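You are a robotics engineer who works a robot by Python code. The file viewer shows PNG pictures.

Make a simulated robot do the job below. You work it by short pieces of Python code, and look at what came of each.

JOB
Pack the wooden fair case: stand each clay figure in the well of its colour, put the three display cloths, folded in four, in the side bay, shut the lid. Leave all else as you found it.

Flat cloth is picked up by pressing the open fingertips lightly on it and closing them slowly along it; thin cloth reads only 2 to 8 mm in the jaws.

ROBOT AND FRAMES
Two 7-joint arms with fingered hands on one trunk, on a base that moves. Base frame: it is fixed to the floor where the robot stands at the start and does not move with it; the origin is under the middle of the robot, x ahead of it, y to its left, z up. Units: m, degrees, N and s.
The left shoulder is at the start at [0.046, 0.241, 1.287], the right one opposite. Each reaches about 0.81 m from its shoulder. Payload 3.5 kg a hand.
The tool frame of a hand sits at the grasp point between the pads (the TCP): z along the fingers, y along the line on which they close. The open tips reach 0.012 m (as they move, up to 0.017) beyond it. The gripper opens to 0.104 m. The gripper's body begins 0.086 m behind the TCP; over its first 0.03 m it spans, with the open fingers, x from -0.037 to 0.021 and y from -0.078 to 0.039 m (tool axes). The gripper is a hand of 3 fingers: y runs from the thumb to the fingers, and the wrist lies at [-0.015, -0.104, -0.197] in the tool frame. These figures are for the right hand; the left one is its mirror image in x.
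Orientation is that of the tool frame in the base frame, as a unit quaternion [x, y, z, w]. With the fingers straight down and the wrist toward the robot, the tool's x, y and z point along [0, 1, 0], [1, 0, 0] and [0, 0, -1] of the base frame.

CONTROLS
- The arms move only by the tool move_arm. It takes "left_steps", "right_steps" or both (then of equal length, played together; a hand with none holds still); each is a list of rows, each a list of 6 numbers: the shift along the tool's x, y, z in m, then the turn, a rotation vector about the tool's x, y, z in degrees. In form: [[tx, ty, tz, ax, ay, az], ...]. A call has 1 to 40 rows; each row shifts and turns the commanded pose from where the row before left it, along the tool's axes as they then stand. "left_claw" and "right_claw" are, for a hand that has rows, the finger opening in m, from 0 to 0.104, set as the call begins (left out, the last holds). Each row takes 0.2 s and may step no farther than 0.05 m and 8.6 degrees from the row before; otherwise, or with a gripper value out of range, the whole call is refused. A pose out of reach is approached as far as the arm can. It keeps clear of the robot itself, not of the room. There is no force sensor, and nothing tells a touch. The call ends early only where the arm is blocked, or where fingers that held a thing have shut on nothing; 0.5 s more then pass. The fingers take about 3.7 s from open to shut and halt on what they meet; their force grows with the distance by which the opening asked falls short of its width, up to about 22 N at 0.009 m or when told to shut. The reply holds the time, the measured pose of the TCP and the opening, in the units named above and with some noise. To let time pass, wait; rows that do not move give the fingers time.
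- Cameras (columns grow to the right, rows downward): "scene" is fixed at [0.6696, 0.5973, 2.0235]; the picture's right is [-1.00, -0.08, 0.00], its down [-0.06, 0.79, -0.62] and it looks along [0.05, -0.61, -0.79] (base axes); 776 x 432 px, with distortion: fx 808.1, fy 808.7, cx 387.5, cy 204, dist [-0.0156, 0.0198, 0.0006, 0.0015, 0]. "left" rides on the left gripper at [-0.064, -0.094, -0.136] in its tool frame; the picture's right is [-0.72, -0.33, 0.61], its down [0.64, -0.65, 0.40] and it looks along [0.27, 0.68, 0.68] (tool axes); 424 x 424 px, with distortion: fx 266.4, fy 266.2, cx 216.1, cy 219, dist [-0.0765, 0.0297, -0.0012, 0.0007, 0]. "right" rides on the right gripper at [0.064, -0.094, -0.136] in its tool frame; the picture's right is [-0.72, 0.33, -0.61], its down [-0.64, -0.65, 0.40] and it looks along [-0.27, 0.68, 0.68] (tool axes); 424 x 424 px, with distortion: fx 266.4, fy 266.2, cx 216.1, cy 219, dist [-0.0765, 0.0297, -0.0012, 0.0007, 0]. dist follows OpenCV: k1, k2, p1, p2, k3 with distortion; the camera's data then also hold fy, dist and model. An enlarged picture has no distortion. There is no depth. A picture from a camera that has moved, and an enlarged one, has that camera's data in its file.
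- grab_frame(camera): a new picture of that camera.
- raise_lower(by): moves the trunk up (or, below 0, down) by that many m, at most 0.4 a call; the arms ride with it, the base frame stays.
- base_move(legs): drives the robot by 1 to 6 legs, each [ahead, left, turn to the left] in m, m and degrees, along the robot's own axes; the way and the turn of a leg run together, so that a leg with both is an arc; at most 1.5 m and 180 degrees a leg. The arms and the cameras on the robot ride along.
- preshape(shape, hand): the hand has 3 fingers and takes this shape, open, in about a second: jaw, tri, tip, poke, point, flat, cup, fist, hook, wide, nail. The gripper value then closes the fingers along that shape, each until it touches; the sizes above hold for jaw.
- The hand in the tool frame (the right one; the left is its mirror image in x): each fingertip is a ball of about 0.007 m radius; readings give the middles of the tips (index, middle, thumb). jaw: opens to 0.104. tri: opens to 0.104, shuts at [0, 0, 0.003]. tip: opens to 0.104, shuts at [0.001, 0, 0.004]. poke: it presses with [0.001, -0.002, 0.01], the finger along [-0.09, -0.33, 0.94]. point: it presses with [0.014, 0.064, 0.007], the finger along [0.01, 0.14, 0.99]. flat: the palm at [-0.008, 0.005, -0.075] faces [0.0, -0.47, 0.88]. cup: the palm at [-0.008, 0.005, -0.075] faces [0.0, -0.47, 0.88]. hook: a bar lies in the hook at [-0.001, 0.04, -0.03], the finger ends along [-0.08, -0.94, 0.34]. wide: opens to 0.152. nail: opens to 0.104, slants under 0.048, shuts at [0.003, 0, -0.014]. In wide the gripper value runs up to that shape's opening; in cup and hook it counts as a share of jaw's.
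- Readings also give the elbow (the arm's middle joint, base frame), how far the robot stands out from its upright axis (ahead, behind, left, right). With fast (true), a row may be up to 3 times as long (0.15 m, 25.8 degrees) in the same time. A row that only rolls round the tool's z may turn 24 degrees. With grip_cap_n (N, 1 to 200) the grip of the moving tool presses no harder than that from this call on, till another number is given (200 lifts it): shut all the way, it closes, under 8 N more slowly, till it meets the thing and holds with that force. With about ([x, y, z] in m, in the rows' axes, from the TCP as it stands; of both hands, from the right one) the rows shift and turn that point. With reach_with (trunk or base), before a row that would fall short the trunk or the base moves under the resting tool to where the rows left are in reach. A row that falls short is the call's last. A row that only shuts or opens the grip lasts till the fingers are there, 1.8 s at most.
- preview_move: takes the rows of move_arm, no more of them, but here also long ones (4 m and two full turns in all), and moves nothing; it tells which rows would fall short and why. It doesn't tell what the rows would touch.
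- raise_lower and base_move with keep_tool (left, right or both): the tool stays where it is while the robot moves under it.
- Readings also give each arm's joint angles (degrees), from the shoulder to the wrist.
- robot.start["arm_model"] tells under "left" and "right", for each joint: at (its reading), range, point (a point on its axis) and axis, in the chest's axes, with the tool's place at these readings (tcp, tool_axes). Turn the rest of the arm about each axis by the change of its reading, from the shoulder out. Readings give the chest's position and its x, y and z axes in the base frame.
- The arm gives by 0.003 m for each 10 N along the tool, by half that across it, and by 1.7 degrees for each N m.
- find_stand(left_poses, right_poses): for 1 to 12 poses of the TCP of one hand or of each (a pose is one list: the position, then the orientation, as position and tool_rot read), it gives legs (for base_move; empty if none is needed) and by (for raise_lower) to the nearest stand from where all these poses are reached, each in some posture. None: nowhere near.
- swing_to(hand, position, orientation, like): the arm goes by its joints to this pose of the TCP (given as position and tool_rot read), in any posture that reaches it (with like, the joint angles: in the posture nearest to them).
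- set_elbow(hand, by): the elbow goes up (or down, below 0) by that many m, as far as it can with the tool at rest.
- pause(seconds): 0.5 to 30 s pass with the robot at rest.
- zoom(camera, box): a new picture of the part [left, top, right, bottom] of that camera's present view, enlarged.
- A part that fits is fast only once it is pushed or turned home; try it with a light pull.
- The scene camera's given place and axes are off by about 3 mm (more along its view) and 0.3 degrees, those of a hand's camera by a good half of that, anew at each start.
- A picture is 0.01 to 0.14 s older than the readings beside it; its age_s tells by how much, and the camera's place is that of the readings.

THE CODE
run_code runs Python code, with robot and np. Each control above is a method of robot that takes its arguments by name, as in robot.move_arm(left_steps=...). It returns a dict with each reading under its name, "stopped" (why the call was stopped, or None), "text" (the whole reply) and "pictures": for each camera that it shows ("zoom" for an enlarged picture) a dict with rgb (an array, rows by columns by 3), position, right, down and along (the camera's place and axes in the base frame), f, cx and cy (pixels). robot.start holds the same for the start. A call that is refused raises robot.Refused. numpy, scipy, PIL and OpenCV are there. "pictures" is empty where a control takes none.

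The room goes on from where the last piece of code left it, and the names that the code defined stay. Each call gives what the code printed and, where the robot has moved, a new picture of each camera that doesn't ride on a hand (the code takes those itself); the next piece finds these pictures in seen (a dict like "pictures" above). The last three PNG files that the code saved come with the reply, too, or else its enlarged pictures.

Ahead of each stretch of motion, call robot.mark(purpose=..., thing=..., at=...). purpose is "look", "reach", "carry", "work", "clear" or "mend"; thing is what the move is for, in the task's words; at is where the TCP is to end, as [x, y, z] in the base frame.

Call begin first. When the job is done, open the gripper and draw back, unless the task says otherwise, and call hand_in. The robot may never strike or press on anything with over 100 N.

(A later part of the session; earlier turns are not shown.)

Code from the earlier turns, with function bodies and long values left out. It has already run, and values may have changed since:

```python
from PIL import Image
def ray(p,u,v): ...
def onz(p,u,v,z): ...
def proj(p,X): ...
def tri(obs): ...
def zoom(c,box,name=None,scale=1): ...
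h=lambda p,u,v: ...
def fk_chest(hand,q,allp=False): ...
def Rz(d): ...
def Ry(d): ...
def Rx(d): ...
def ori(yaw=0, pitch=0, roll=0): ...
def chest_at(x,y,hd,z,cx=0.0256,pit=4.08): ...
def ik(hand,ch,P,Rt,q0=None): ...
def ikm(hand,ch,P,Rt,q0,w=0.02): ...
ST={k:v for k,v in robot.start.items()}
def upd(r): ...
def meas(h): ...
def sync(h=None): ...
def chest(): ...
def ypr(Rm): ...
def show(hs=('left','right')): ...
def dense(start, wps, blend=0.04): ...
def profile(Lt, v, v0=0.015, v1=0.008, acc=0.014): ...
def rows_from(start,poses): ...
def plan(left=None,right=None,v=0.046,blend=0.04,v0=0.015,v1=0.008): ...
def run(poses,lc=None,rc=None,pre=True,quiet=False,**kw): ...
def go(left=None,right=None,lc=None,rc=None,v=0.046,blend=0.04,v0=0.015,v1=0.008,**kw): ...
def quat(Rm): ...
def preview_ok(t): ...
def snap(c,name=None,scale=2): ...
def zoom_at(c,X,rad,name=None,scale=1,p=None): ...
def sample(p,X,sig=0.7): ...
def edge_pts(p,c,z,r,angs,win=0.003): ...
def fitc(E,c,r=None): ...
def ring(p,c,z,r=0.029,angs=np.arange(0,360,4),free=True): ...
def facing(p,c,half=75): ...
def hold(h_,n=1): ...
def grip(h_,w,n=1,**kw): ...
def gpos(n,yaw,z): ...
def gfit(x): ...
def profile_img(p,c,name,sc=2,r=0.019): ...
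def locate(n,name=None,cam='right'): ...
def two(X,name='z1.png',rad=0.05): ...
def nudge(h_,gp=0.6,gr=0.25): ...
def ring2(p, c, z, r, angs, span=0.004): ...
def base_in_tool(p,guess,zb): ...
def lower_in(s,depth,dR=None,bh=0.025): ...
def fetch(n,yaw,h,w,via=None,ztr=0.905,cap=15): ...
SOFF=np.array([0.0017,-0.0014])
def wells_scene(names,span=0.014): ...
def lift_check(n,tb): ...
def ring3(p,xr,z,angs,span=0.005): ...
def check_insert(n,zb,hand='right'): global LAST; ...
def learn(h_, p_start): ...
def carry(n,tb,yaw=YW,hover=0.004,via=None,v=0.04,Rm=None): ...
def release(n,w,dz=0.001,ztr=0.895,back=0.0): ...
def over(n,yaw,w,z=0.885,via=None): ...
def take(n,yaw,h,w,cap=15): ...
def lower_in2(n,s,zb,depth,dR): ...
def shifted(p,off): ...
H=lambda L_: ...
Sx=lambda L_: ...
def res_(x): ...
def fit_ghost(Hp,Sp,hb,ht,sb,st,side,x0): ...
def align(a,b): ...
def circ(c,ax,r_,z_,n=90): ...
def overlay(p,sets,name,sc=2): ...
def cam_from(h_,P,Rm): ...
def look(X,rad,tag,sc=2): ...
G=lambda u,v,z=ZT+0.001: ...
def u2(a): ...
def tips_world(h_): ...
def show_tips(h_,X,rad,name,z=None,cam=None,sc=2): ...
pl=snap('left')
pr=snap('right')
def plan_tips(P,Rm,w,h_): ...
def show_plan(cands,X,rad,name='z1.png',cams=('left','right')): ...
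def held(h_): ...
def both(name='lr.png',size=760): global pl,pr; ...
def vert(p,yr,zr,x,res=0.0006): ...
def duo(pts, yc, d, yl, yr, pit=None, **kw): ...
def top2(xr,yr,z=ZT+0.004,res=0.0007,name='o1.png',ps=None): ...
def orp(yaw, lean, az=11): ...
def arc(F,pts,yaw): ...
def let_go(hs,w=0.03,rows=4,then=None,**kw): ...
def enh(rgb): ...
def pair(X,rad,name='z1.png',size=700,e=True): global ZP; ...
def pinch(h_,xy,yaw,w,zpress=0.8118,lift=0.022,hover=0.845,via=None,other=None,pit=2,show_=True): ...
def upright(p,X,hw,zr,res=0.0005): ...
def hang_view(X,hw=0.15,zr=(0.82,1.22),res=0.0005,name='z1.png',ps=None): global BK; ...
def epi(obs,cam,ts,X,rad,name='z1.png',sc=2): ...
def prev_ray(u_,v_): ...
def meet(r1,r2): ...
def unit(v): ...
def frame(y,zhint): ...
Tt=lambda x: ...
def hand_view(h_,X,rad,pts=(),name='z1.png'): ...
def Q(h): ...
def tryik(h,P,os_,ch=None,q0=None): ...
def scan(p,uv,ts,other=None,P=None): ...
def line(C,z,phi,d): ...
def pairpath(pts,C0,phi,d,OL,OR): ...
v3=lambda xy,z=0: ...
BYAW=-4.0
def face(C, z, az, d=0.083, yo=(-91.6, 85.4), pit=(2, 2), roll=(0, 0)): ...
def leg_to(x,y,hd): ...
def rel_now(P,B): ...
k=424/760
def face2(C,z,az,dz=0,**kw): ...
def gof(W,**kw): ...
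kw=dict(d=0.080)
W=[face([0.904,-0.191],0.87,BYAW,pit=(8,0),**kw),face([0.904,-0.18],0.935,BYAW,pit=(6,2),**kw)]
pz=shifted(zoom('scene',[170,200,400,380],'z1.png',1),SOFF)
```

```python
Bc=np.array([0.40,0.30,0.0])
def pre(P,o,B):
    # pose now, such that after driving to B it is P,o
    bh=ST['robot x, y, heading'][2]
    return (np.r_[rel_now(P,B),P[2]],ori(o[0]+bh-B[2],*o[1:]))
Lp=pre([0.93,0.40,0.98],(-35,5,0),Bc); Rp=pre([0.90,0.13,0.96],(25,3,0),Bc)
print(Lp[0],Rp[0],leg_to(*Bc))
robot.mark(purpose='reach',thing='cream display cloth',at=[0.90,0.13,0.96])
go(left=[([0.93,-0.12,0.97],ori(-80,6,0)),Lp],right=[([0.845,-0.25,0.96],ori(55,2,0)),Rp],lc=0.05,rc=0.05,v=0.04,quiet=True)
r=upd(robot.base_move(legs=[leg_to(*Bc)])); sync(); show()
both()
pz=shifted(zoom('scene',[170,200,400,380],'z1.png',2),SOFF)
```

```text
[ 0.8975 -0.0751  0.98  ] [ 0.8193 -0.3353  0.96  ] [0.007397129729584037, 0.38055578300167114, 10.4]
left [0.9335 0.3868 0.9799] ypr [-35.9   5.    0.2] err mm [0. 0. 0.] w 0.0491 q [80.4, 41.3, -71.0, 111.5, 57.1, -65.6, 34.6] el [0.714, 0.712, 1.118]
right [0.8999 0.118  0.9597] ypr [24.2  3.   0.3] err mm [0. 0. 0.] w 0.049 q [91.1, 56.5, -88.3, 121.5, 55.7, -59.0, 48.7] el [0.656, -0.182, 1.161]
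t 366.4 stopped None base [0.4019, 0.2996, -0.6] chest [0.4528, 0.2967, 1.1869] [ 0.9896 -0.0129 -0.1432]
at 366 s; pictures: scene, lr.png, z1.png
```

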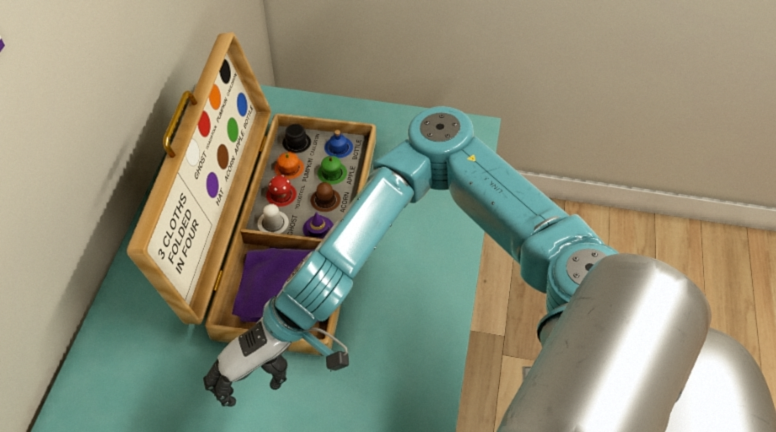

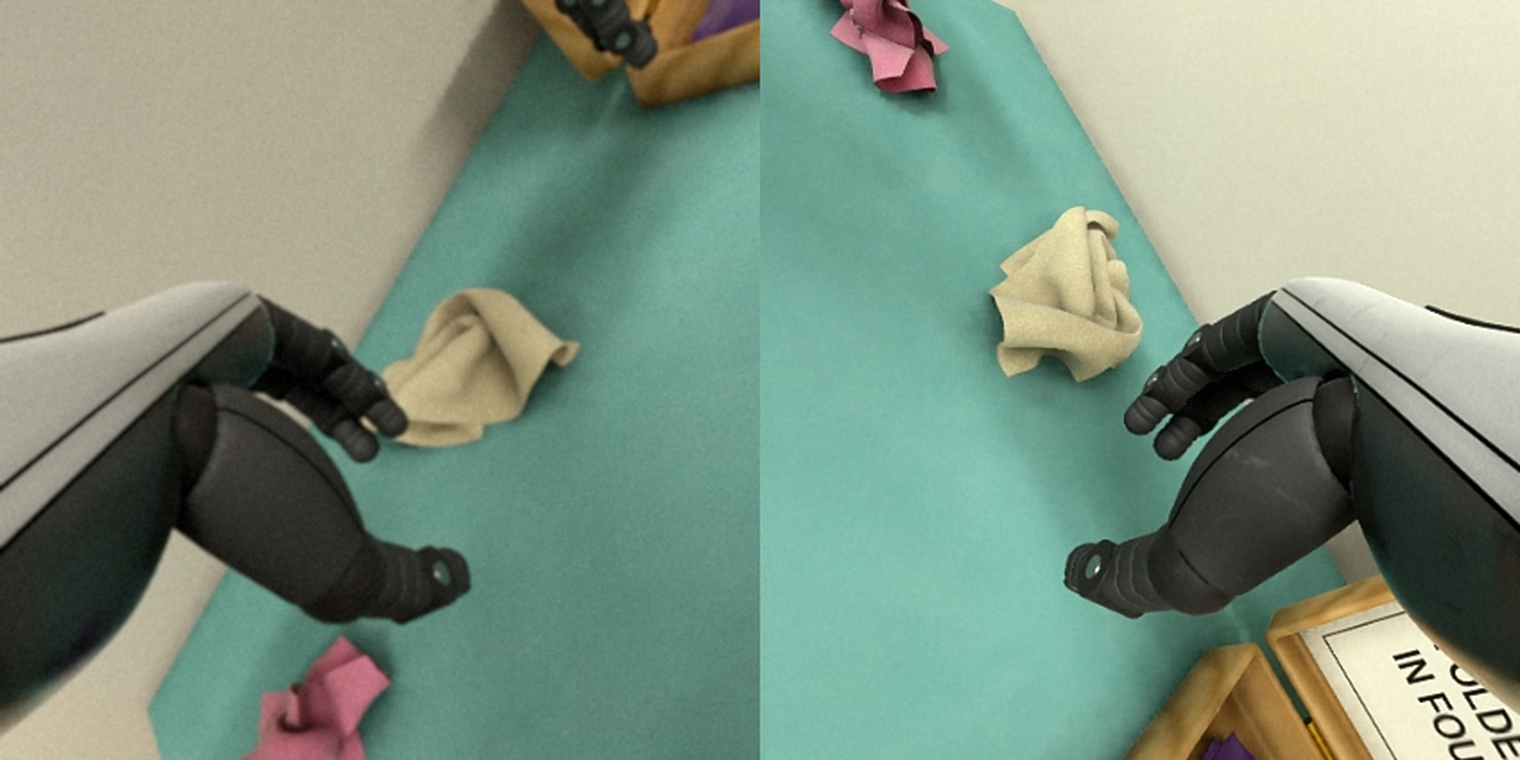

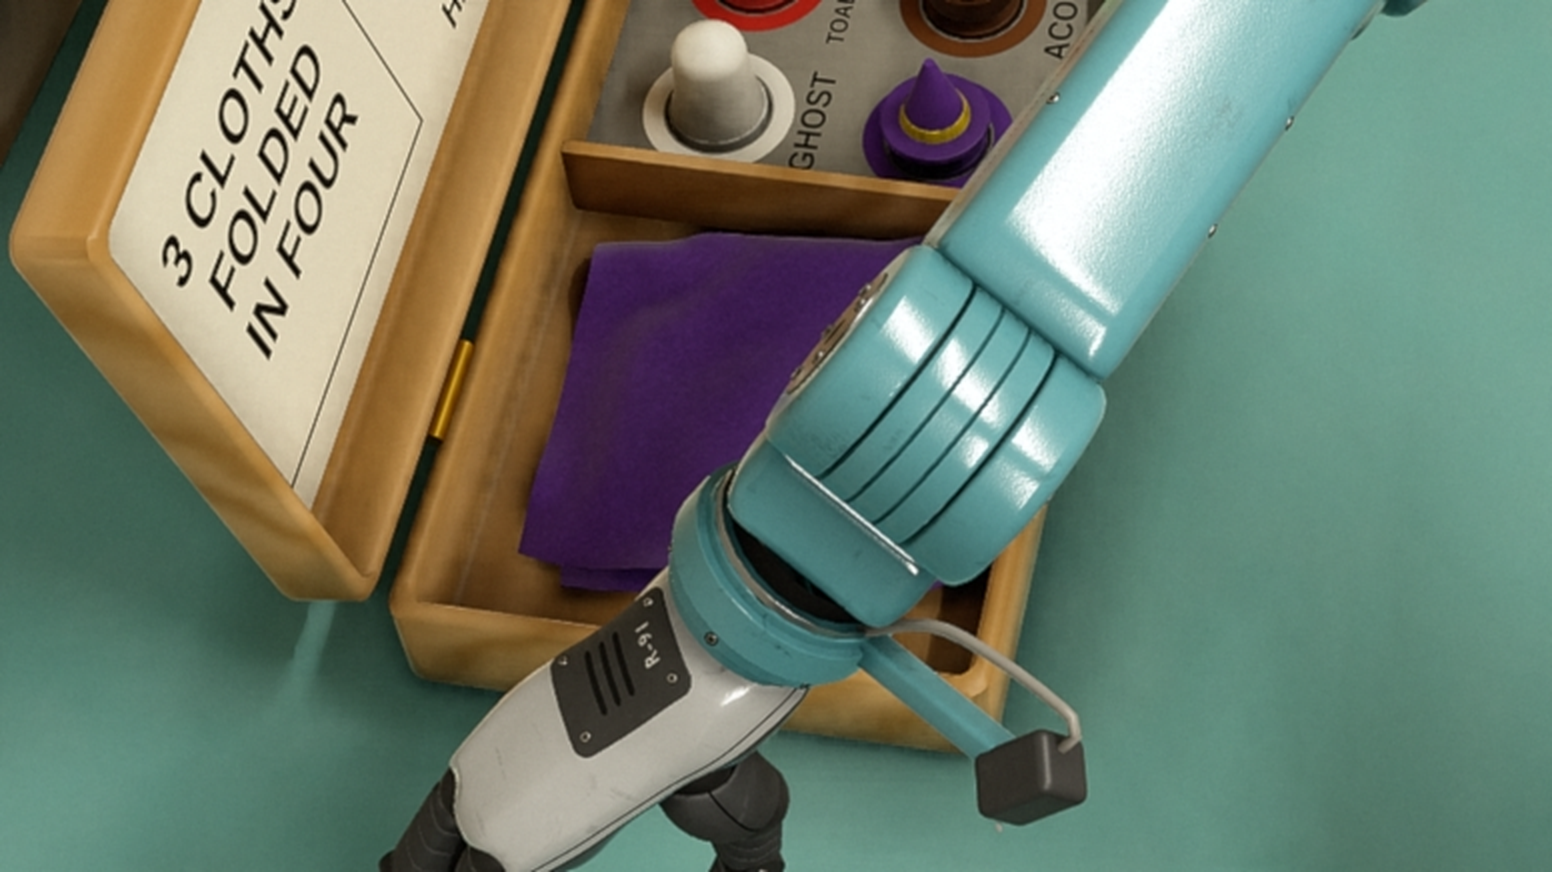

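```python
pair([1.06,0.24,0.82],0.085,'z1.png',800,e=False)
pair([1.06,0.24,0.82],0.085,'z2.png',800,e=True)
print([p['rgb'].shape for p in ZP])
```

```text
[(424, 424, 3), (424, 424, 3)]
at 366 s; pictures: z1.png, z2.png
```

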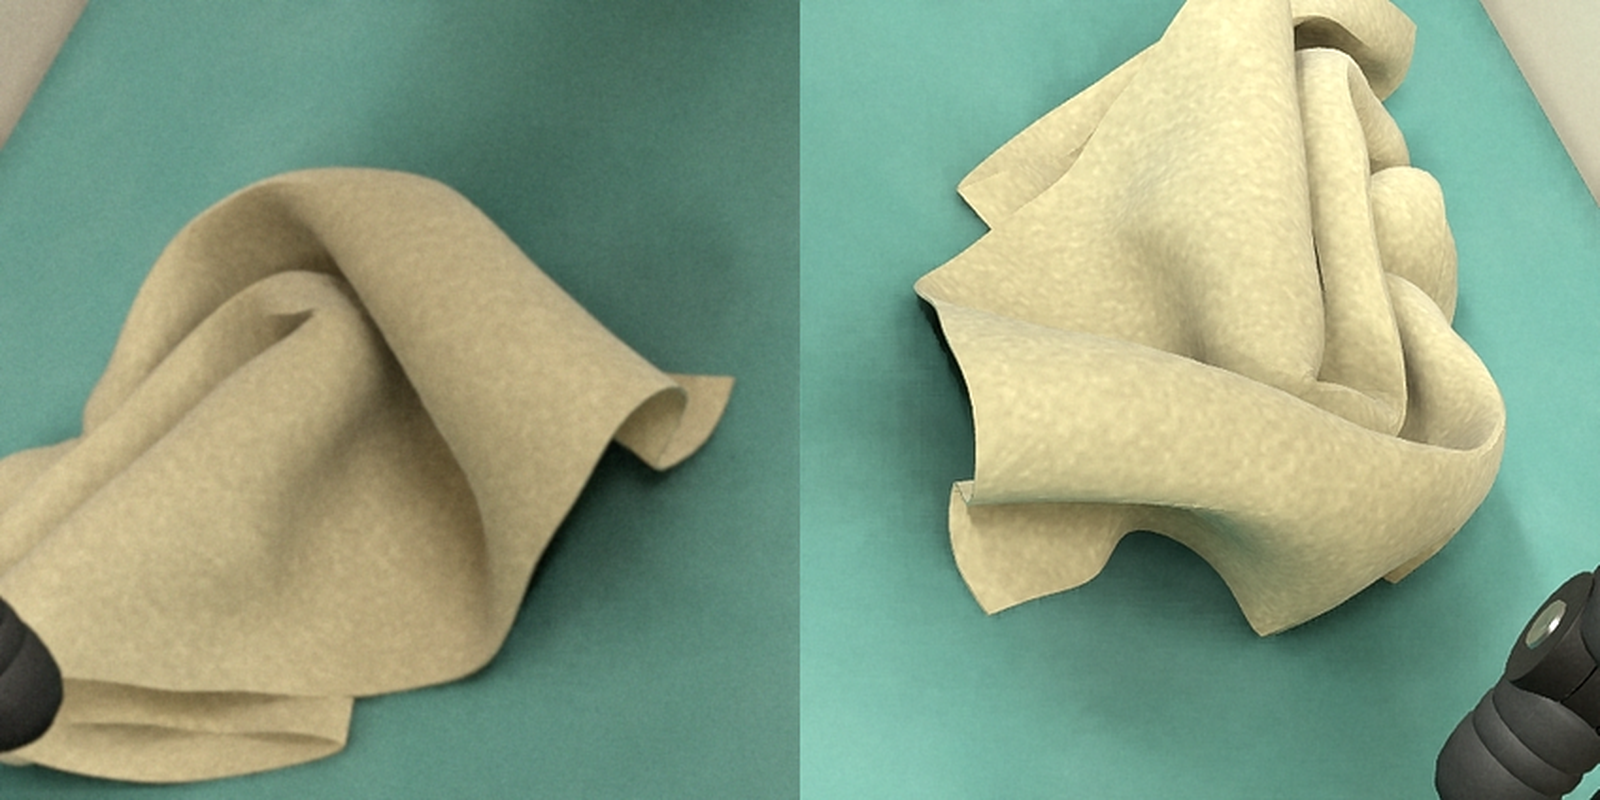

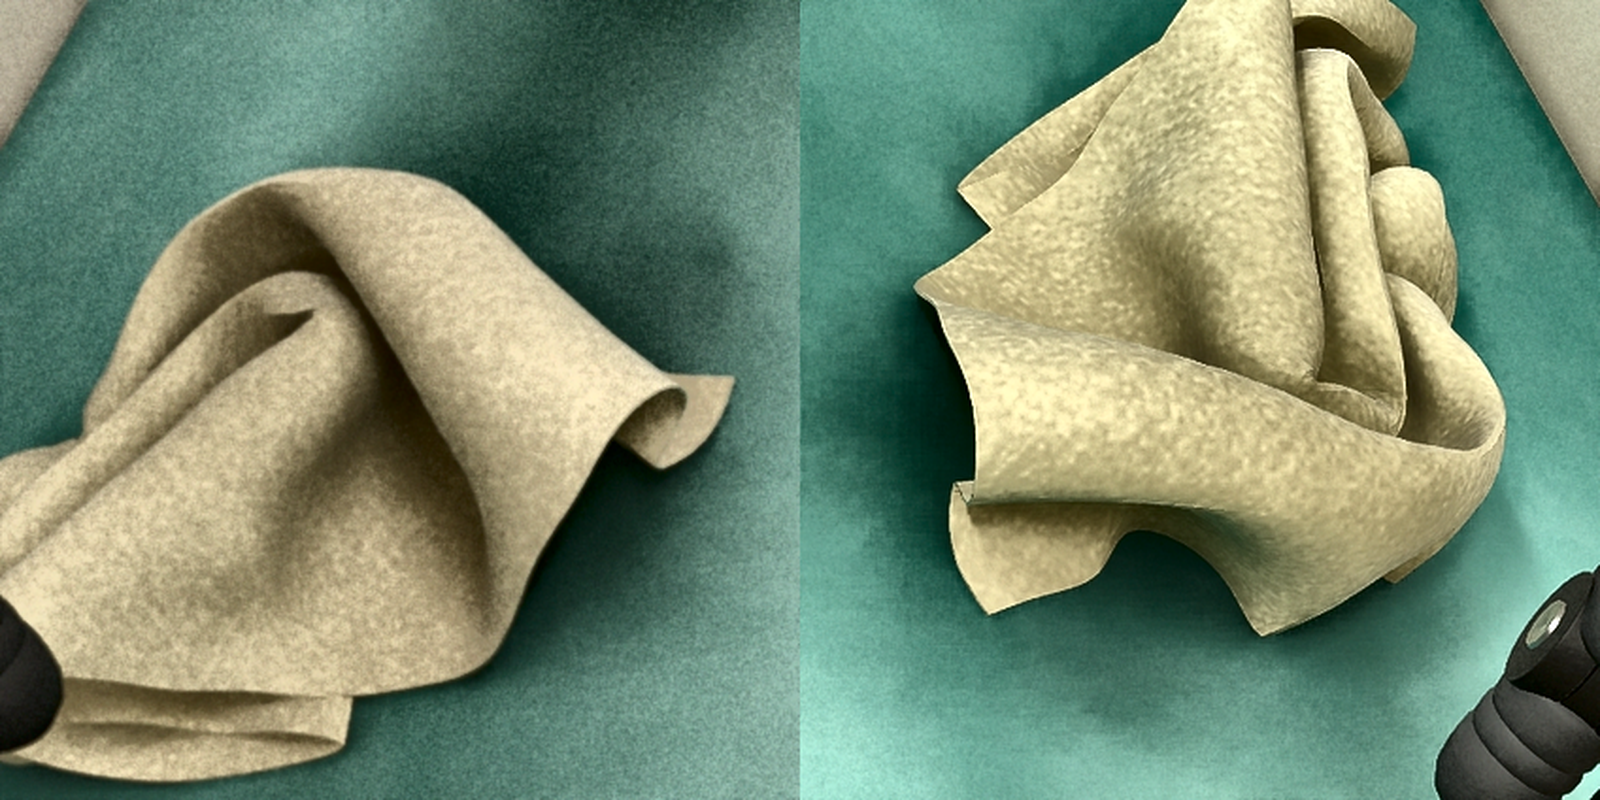

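```python
s=424/800
def T2(a,b,ZP_=None,s=424/800,off=800):
    Z=ZP_ or ZP
    X,e=tri([(Z[0],a[0]*s,a[1]*s),(Z[1],(b[0]-off)*s,b[1]*s)]); return X.round(4),e
print('corner',T2((734,376),(990,615)))
print('bend',T2((662,470),(957,482)))
print('arch top',T2((672,387),(975,485)))
print('far bend',T2((492,660),(915,288)))
print('corner2',T2((346,745),(958,190)))
def epl(a,cam=0,ts=np.arange(0.25,0.45,0.02),s=424/800,off=800):
    o,d=ray(ZP[cam],(a[0]-off*cam)*s,a[1]*s)
    for t in ts: X=o+t*d; print('  ',X.round(3),(proj(ZP[1-cam],X)[0]/s+[off*(1-cam),0]).round(0))
for a in [(1100,572),(1140,532),(1260,635),(1400,582)]: print(a,onz(ZP[1],(a[0]-800)*s,a[1]*s,0.801))
```

```text
corner (array([0.9971, 0.2188, 0.8022]), [0.0007, 0.0007])
bend (array([1.001 , 0.2443, 0.8091]), [0.0001, 0.0001])
arch top (array([0.9926, 0.2362, 0.8263]), [0.0015, 0.0015])
far bend (array([1.0218, 0.2887, 0.8058]), [0.0008, 0.0008])
corner2 (array([1.0499, 0.312 , 0.8023]), [0.0008, 0.0008])
(1100, 572) [1.0265 0.2197 0.801 ]
(1140, 532) [1.0418 0.225  0.801 ]
(1260, 635) [1.0555 0.1939 0.801 ]
(1400, 582) [1.1036 0.192  0.801 ]
at 366 s; pictures: none, as the robot has not moved
```

```python
tryik('right',[1.02,0.243,0.8135],[(72,2,-4),(65,2,0)])
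tryik('right',[0.90,0.28,1.17],[(30,8,10),(93,8,0),(120,10,10)])
tryik('left',[0.90,0.42,0.955],[(-22,0,-50)])
robot.mark(purpose='reach',thing='cream display cloth',at=[1.02,0.243,0.8135])
O=ori(70,2,-2)
go(right=[([0.99,0.215,0.885],ori(58,2,-1)),([1.02,0.243,0.855],O)],rc=0.042,v=0.04,v1=0.012,quiet=True); nudge('right',0.8,0.1)
go(right=[([1.02,0.243,0.8135],O)],v=0.014,v1=0.005)
pair([1.02,0.243,0.815],0.06,'z1.png',700,e=False)
```

```text
r [1.02  0.243 0.814] (72, 2, -4) [ 72.  13. -70.  48.  89. -52. -52.] e 0.0 m 36 el [0.74 0.01 1.06]
r [1.02  0.243 0.814] (65, 2, 0) [ 72.  13. -71.  48.  88. -51. -44.] e 0.0 m 36 el [0.74 0.01 1.06]
r [0.9  0.28 1.17] (30, 8, 10) [111.  31. -75. 106.  79. -71.  53.] e 0.0 m 38 el [ 0.73 -0.08  1.25]
r [0.9  0.28 1.17] (93, 8, 0) [100.  20. -58.  76. 110. -84. -32.] e 0.0 m 31 el [ 0.76 -0.03  1.21]
r [0.9  0.28 1.17] (120, 10, 10) [ 113.    1.  -83.   30.  141. -108.  -71.] e 0.0 m 7 el [0.76 0.08 1.26]
l [0.9   0.42  0.955] (-22, 0, -50) [ 53.  53. -50. 102. 100. -45.  22.] e 0.0 m 42 el [0.63 0.76 1.06]
right [1.0201 0.2423 0.8143] ypr [70.3  2.1 -2. ] err mm [ 0.1 -0.7  0.8] w 0.0436 q [76.1, 13.4, -81.2, 46.9, 100.8, -47.9, -51.8] el [0.749, 0.01, 1.075]
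t 370.3 stopped None base [0.4019, 0.2997, -0.6] chest [0.4528, 0.2965, 1.1869] [ 0.9896 -0.0129 -0.1432]
at 370 s; pictures: scene, z1.png
```

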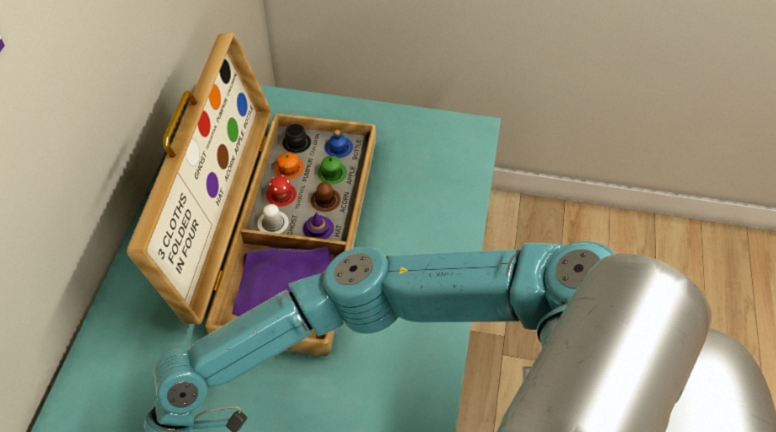

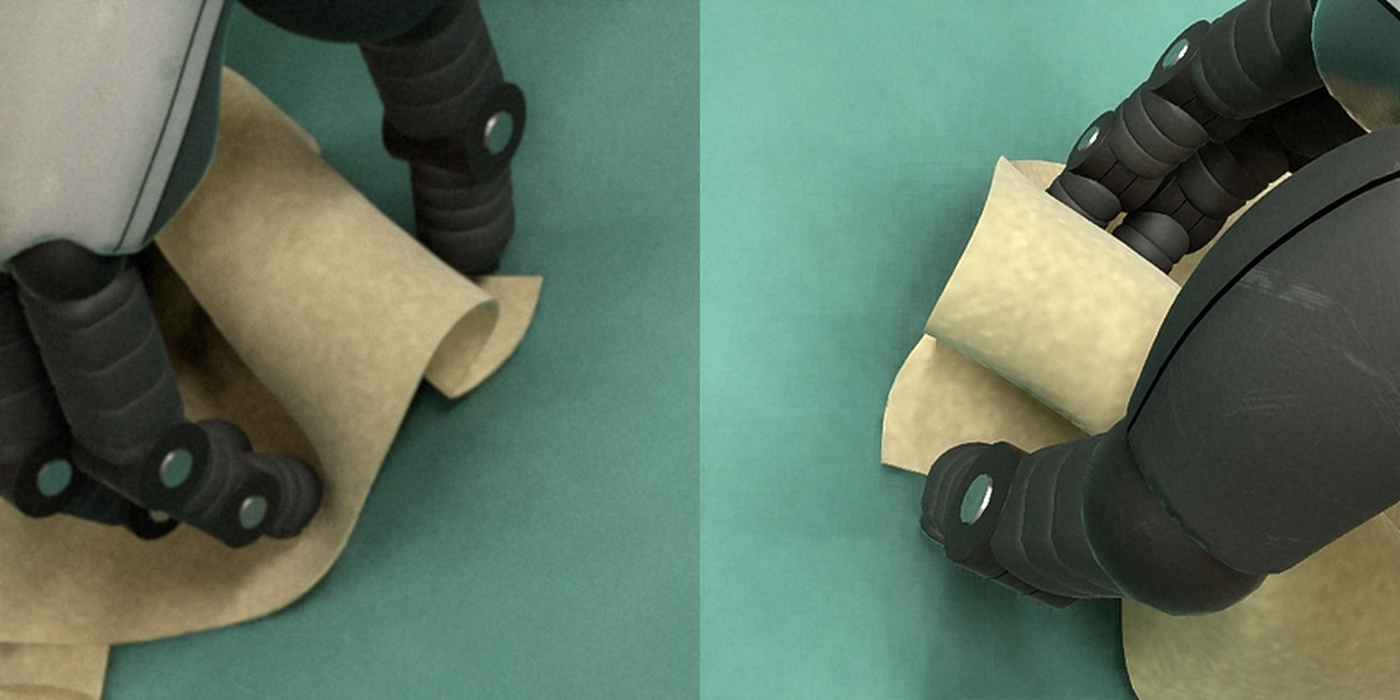

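```python
grip('right',0.0,grip_cap_n=22,quiet=True)
if ST['right_gripper_width']>0.012: grip('right',0.0,quiet=True)
print(held('right'),ST['right_fingertips'])
robot.mark(purpose='work',thing='cream display cloth',at=[0.90,0.28,1.17])
go(right=[([1.005,0.243,0.87],None)],v=0.014,v0=0.005,v1=0.012)
print(held('right'))
pair([1.01,0.243,0.855],0.075,'z1.png',700,e=False)
```

```text
11.8 [[0.006, 0.003, 0.0035], [-0.0103, 0.0003, 0.0036], [-0.0013, -0.0101, 0.0038]]
right [1.0051 0.242  0.8702] ypr [70.3  2.1 -2.1] err mm [ 0.1 -1.   0.2] w 0.0 q [82.4, 20.6, -85.2, 62.6, 99.1, -48.5, -39.1] el [0.75, -0.027, 1.107]
t 374.7 stopped None base [0.4019, 0.2997, -0.6] chest [0.4528, 0.2966, 1.1872] [ 0.9896 -0.0129 -0.1429]
10.6
at 375 s; pictures: scene, z1.png
```

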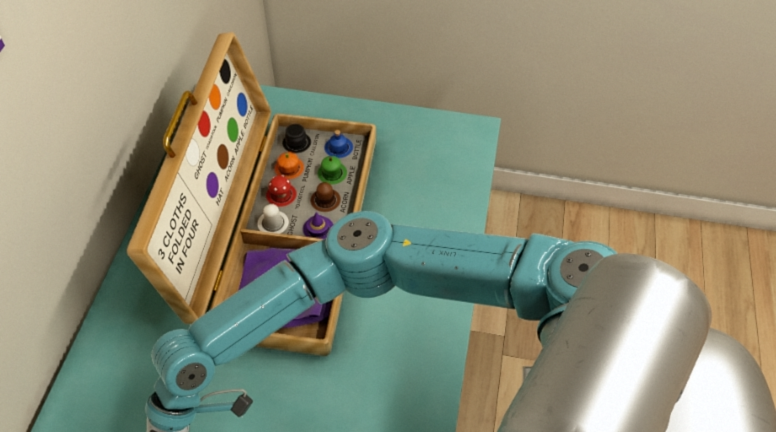

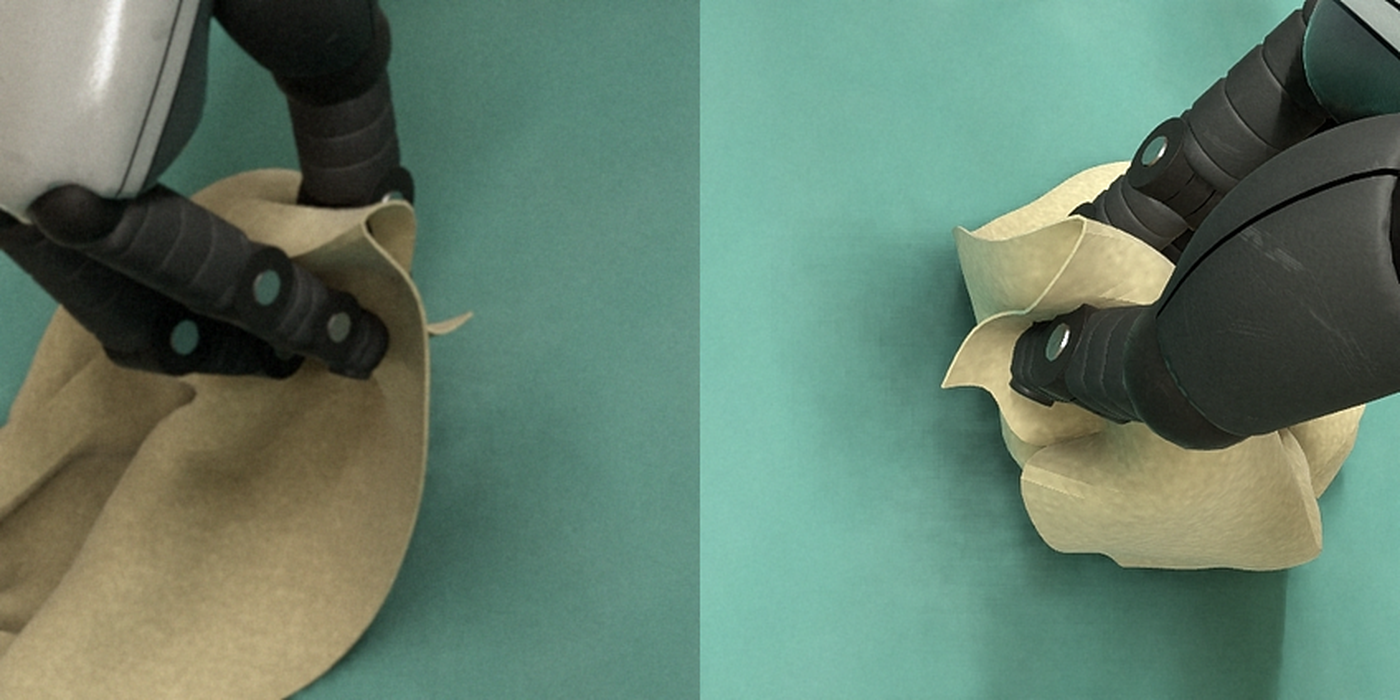

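```python
go(right=[([0.97,0.25,1.0],ori(72,4,0)),([0.90,0.28,1.165],ori(75,8,0))],left=[([0.885,0.44,0.965],ori(-22,0,-50))],v=0.035)
robot.pause(seconds=0.8)
print(held('right'))
both()
hang_view([0.90,0.28,1.0],0.16,(0.78,1.18),ps=[pl,pr])
```

```text
left [0.8848 0.4398 0.9648] ypr [-21.5  -0.2 -50.1] err mm [-0.2 -0.2 -0.2] w 0.0491 q [56.2, 60.4, -55.7, 105.8, 107.0, -41.8, 19.5] el [0.616, 0.785, 1.081]
right [0.8992 0.2788 1.1654] ypr [75.1  7.9  0.1] err mm [-0.8 -1.2  0.4] w 0.0 q [109.3, 29.0, -74.4, 89.7, 109.4, -66.8, -12.1] el [0.739, -0.07, 1.243]
t 377.3 stopped None base [0.4019, 0.2997, -0.6] chest [0.4533, 0.2966, 1.1856] [ 0.9894 -0.0129 -0.1443]
11.6
[array([0.8207, 0.5334, 1.1022]), array([0.8084, 0.1875, 1.2865])]
at 379 s; pictures: scene, lr.png, z1.png
```

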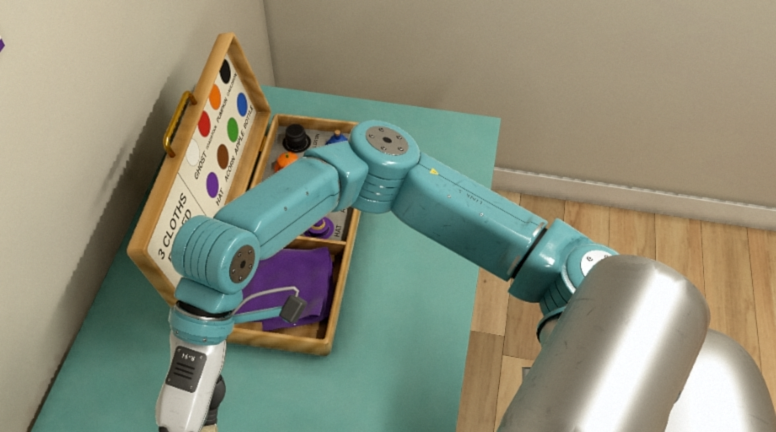

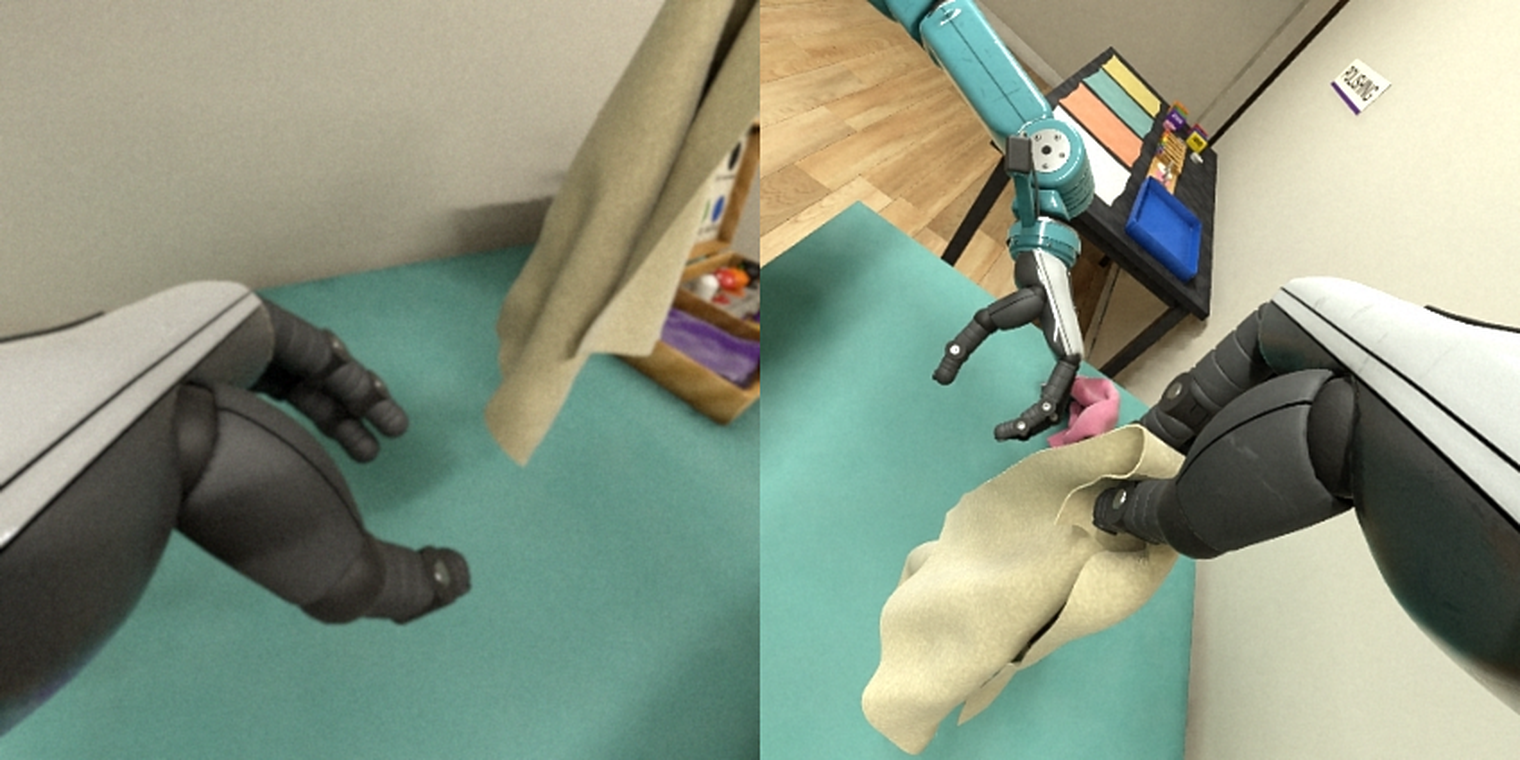

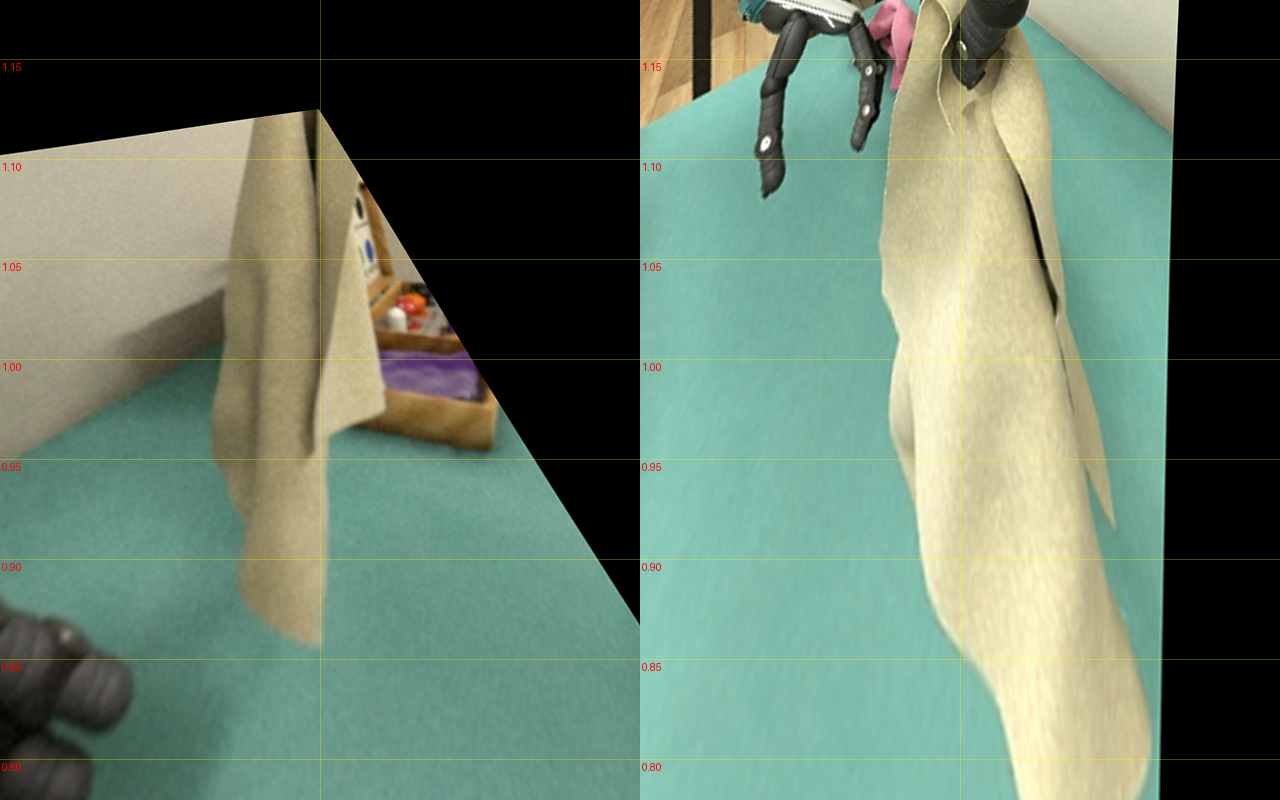

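```python
za=zoom('left',[240,110,400,270]); zb=zoom('right',[40,250,214,424])
ZP=[za,zb]
Image.fromarray(np.hstack([enh(za['rgb']),enh(zb['rgb'])])).resize((1600,800),Image.LANCZOS).save('z1.png')
PL=np.array(ST['right_position'])
for uv in [(523,465),(655,352),(583,352)]:
    print(uv); scan(pl,(uv[0]*k,uv[1]*k),np.arange(0.24,0.42,0.02),zb)
```

```text
(523, 465)
   0.24 [0.8734 0.3647 0.9398] 0.243 [[135.  51.]]
   0.26 [0.8778 0.3507 0.9262] 0.251 [[125.  84.]]
   0.28 [0.8821 0.3366 0.9127] 0.26 [[115. 117.]]
   0.3 [0.8865 0.3226 0.8992] 0.27 [[105. 149.]]
   0.32 [0.8909 0.3085 0.8856] 0.281 [[ 94. 182.]]
   0.34 [0.8953 0.2945 0.8721] 0.294 [[ 84. 215.]]
   0.36 [0.8997 0.2804 0.8586] 0.307 [[ 74. 247.]]
   0.38 [0.9041 0.2664 0.845 ] 0.321 [[ 64. 280.]]
   0.4 [0.9085 0.2523 0.8315] 0.335 [[ 53. 312.]]
(655, 352)
   0.24 [0.8585 0.319  1.0012] 0.174 [[117.  76.]]
   0.26 [0.8616 0.3011 0.9928] 0.178 [[101. 121.]]
   0.28 [0.8648 0.2832 0.9844] 0.184 [[ 85. 168.]]
   0.3 [0.8679 0.2654 0.976 ] 0.192 [[ 68. 217.]]
   0.32 [0.8711 0.2475 0.9676] 0.202 [[ 51. 269.]]
   0.34 [0.8742 0.2296 0.9591] 0.213 [[ 33. 322.]]
   0.36 [0.8774 0.2118 0.9507] 0.226 [[ 13. 379.]]
   0.38 [0.8805 0.1939 0.9423] 0.239 [[ -7. 438.]]
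   0.4 [0.8837 0.176  0.9339] 0.254 [[-28. 500.]]
(583, 352)
   0.24 [0.8834 0.3313 0.989 ] 0.185 [[167.  80.]]
   0.26 [0.8887 0.3144 0.9796] 0.189 [[158. 121.]]
   0.28 [0.8939 0.2976 0.9702] 0.196 [[149. 163.]]
   0.3 [0.8991 0.2807 0.9608] 0.205 [[139. 206.]]
   0.32 [0.9044 0.2639 0.9513] 0.215 [[130. 251.]]
   0.34 [0.9096 0.247  0.9419] 0.226 [[120. 296.]]
   0.36 [0.9148 0.2302 0.9325] 0.238 [[110. 343.]]
   0.38 [0.92   0.2133 0.923 ] 0.252 [[ 99. 390.]]
   0.4 [0.9253 0.1965 0.9136] 0.266 [[ 88. 439.]]
at 380 s; pictures: z1.png
```

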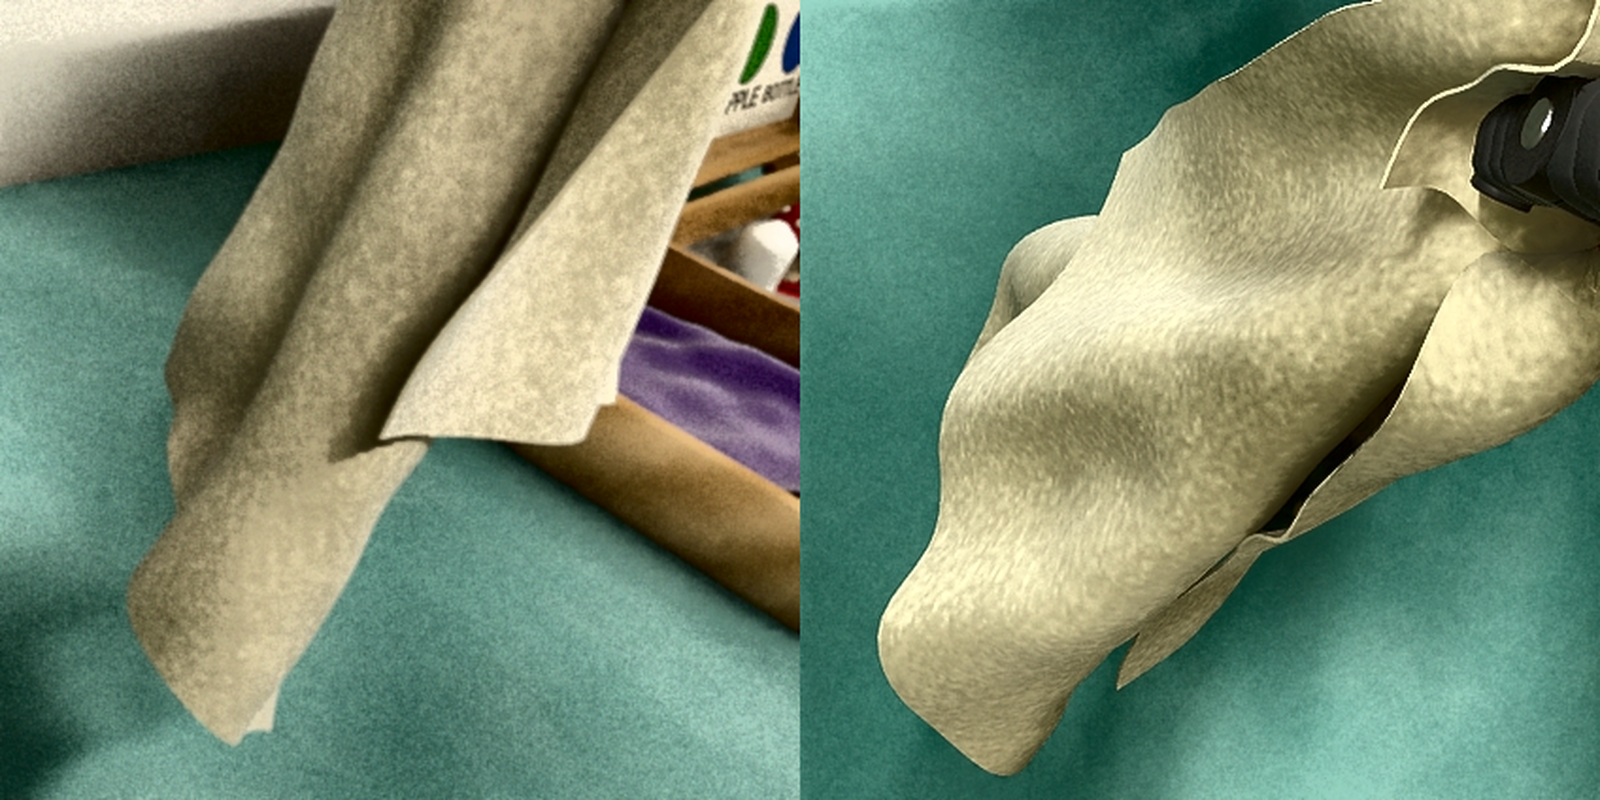

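```python
zc=zoom('left',[255,195,335,275]); zd=zoom('left',[305,140,385,220])
Image.fromarray(np.hstack([enh(zc['rgb']),enh(zd['rgb'])])).resize((1600,800),Image.LANCZOS).save('z1.png')
```

```text
at 380 s; pictures: z1.png
```

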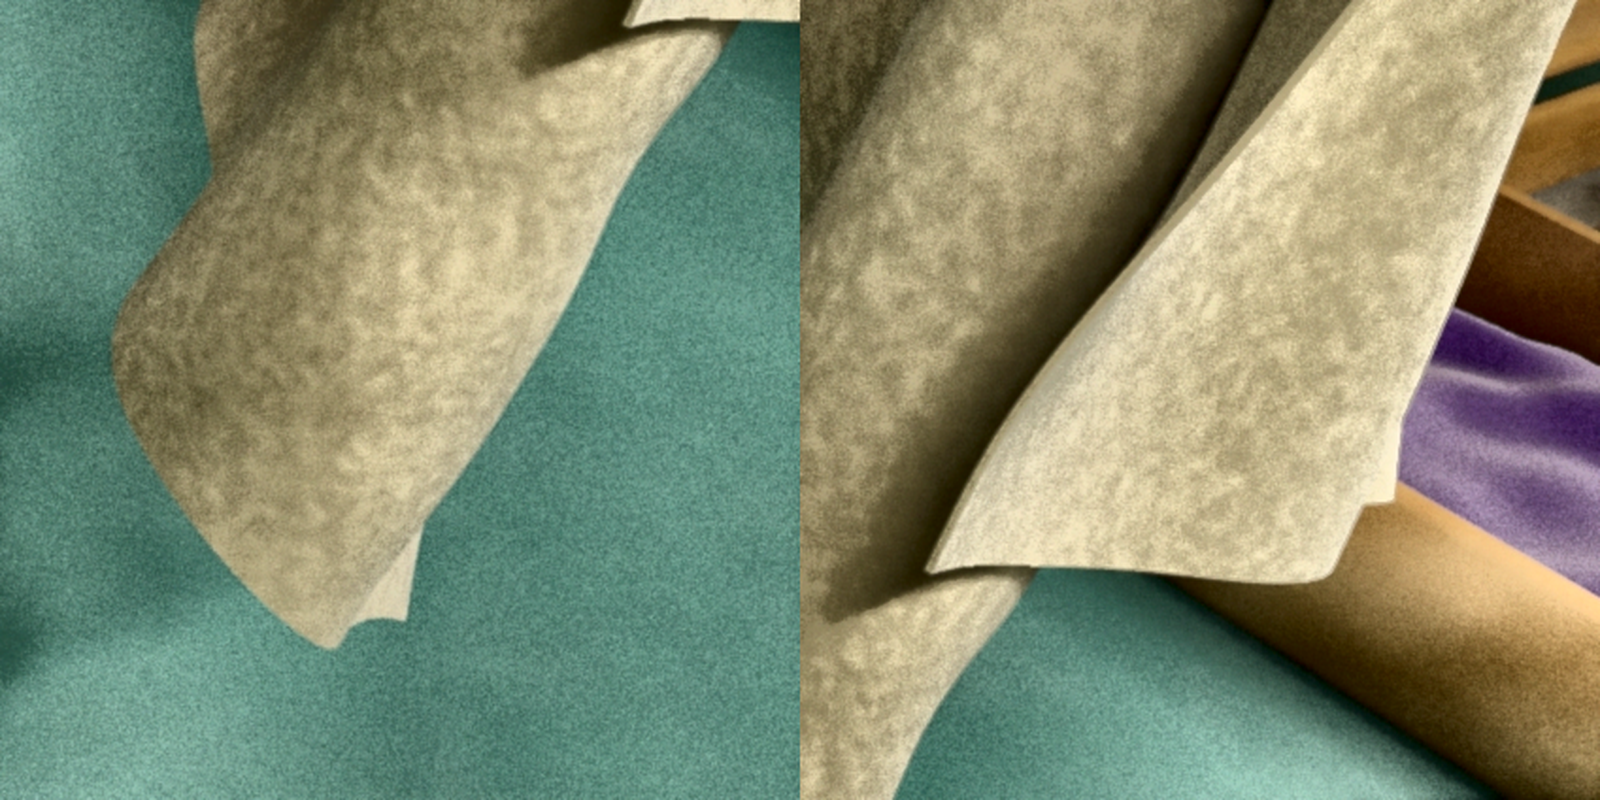

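```python
obsK=(zd,(930-800)*424/800,573*424/800); obsB=(zd,(1330-800)*424/800,575*424/800); obsS=(zd,(830-800)*424/800,618*424/800)
tryik('left',[0.875,0.365,1.01],[(5,0,-58)]); tryik('left',[0.87,0.28,0.99],[(10,0,-58)])
robot.mark(purpose='reach',thing='cream display cloth',at=[0.875,0.285,0.99])
go(left=[([0.872,0.37,1.01],ori(3,0,-58))],lc=0.045,v=0.025)
both()
o,d=ray(*obsK)
zb=zoom_at('left',o+0.285*d,0.07); Image.fromarray(enh(zb['rgb'])).resize((848,848),Image.LANCZOS).save('z1.png')
for t in np.arange(0.25,0.33,0.01): print(round(t,2),o+t*d,(proj(zb,o+t*d)*2).round(0))
```

```text
l [0.875 0.365 1.01 ] (5, 0, -58) [ 36.  46. -35. 132.  42. -52.  88.] e 0.0 m 12 el [0.6  0.74 1.  ]
l [0.87 0.28 0.99] (10, 0, -58) [ 42.  31. -52. 130.  17. -62. 105.] e 0.0 m 14 el [0.64 0.67 0.97]
left [0.8726 0.3704 1.0103] ypr [  3.1   0.  -58. ] err mm [0.6 0.4 0.3] w 0.0455 q [51.6, 57.6, -54.7, 130.8, 40.5, -39.9, 99.9] el [0.615, 0.777, 1.064]
t 382.1 stopped None base [0.4019, 0.2997, -0.6] chest [0.4528, 0.2965, 1.1871] [ 0.9896 -0.0129 -0.1431]
0.25 [0.8902 0.3258 0.9814] [[332. 405.]]
0.26 [0.8929 0.3175 0.9766] [[359. 408.]]
0.27 [0.8957 0.3091 0.9718] [[384. 411.]]
0.28 [0.8985 0.3008 0.967 ] [[408. 414.]]
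0.29 [0.9013 0.2925 0.9621] [[430. 416.]]
0.3 [0.9041 0.2842 0.9573] [[451. 418.]]
0.31 [0.9068 0.2759 0.9525] [[470. 421.]]
0.32 [0.9096 0.2676 0.9476] [[489. 423.]]
0.33 [0.9124 0.2593 0.9428] [[506. 424.]]
at 382 s; pictures: scene, lr.png, z1.png
```

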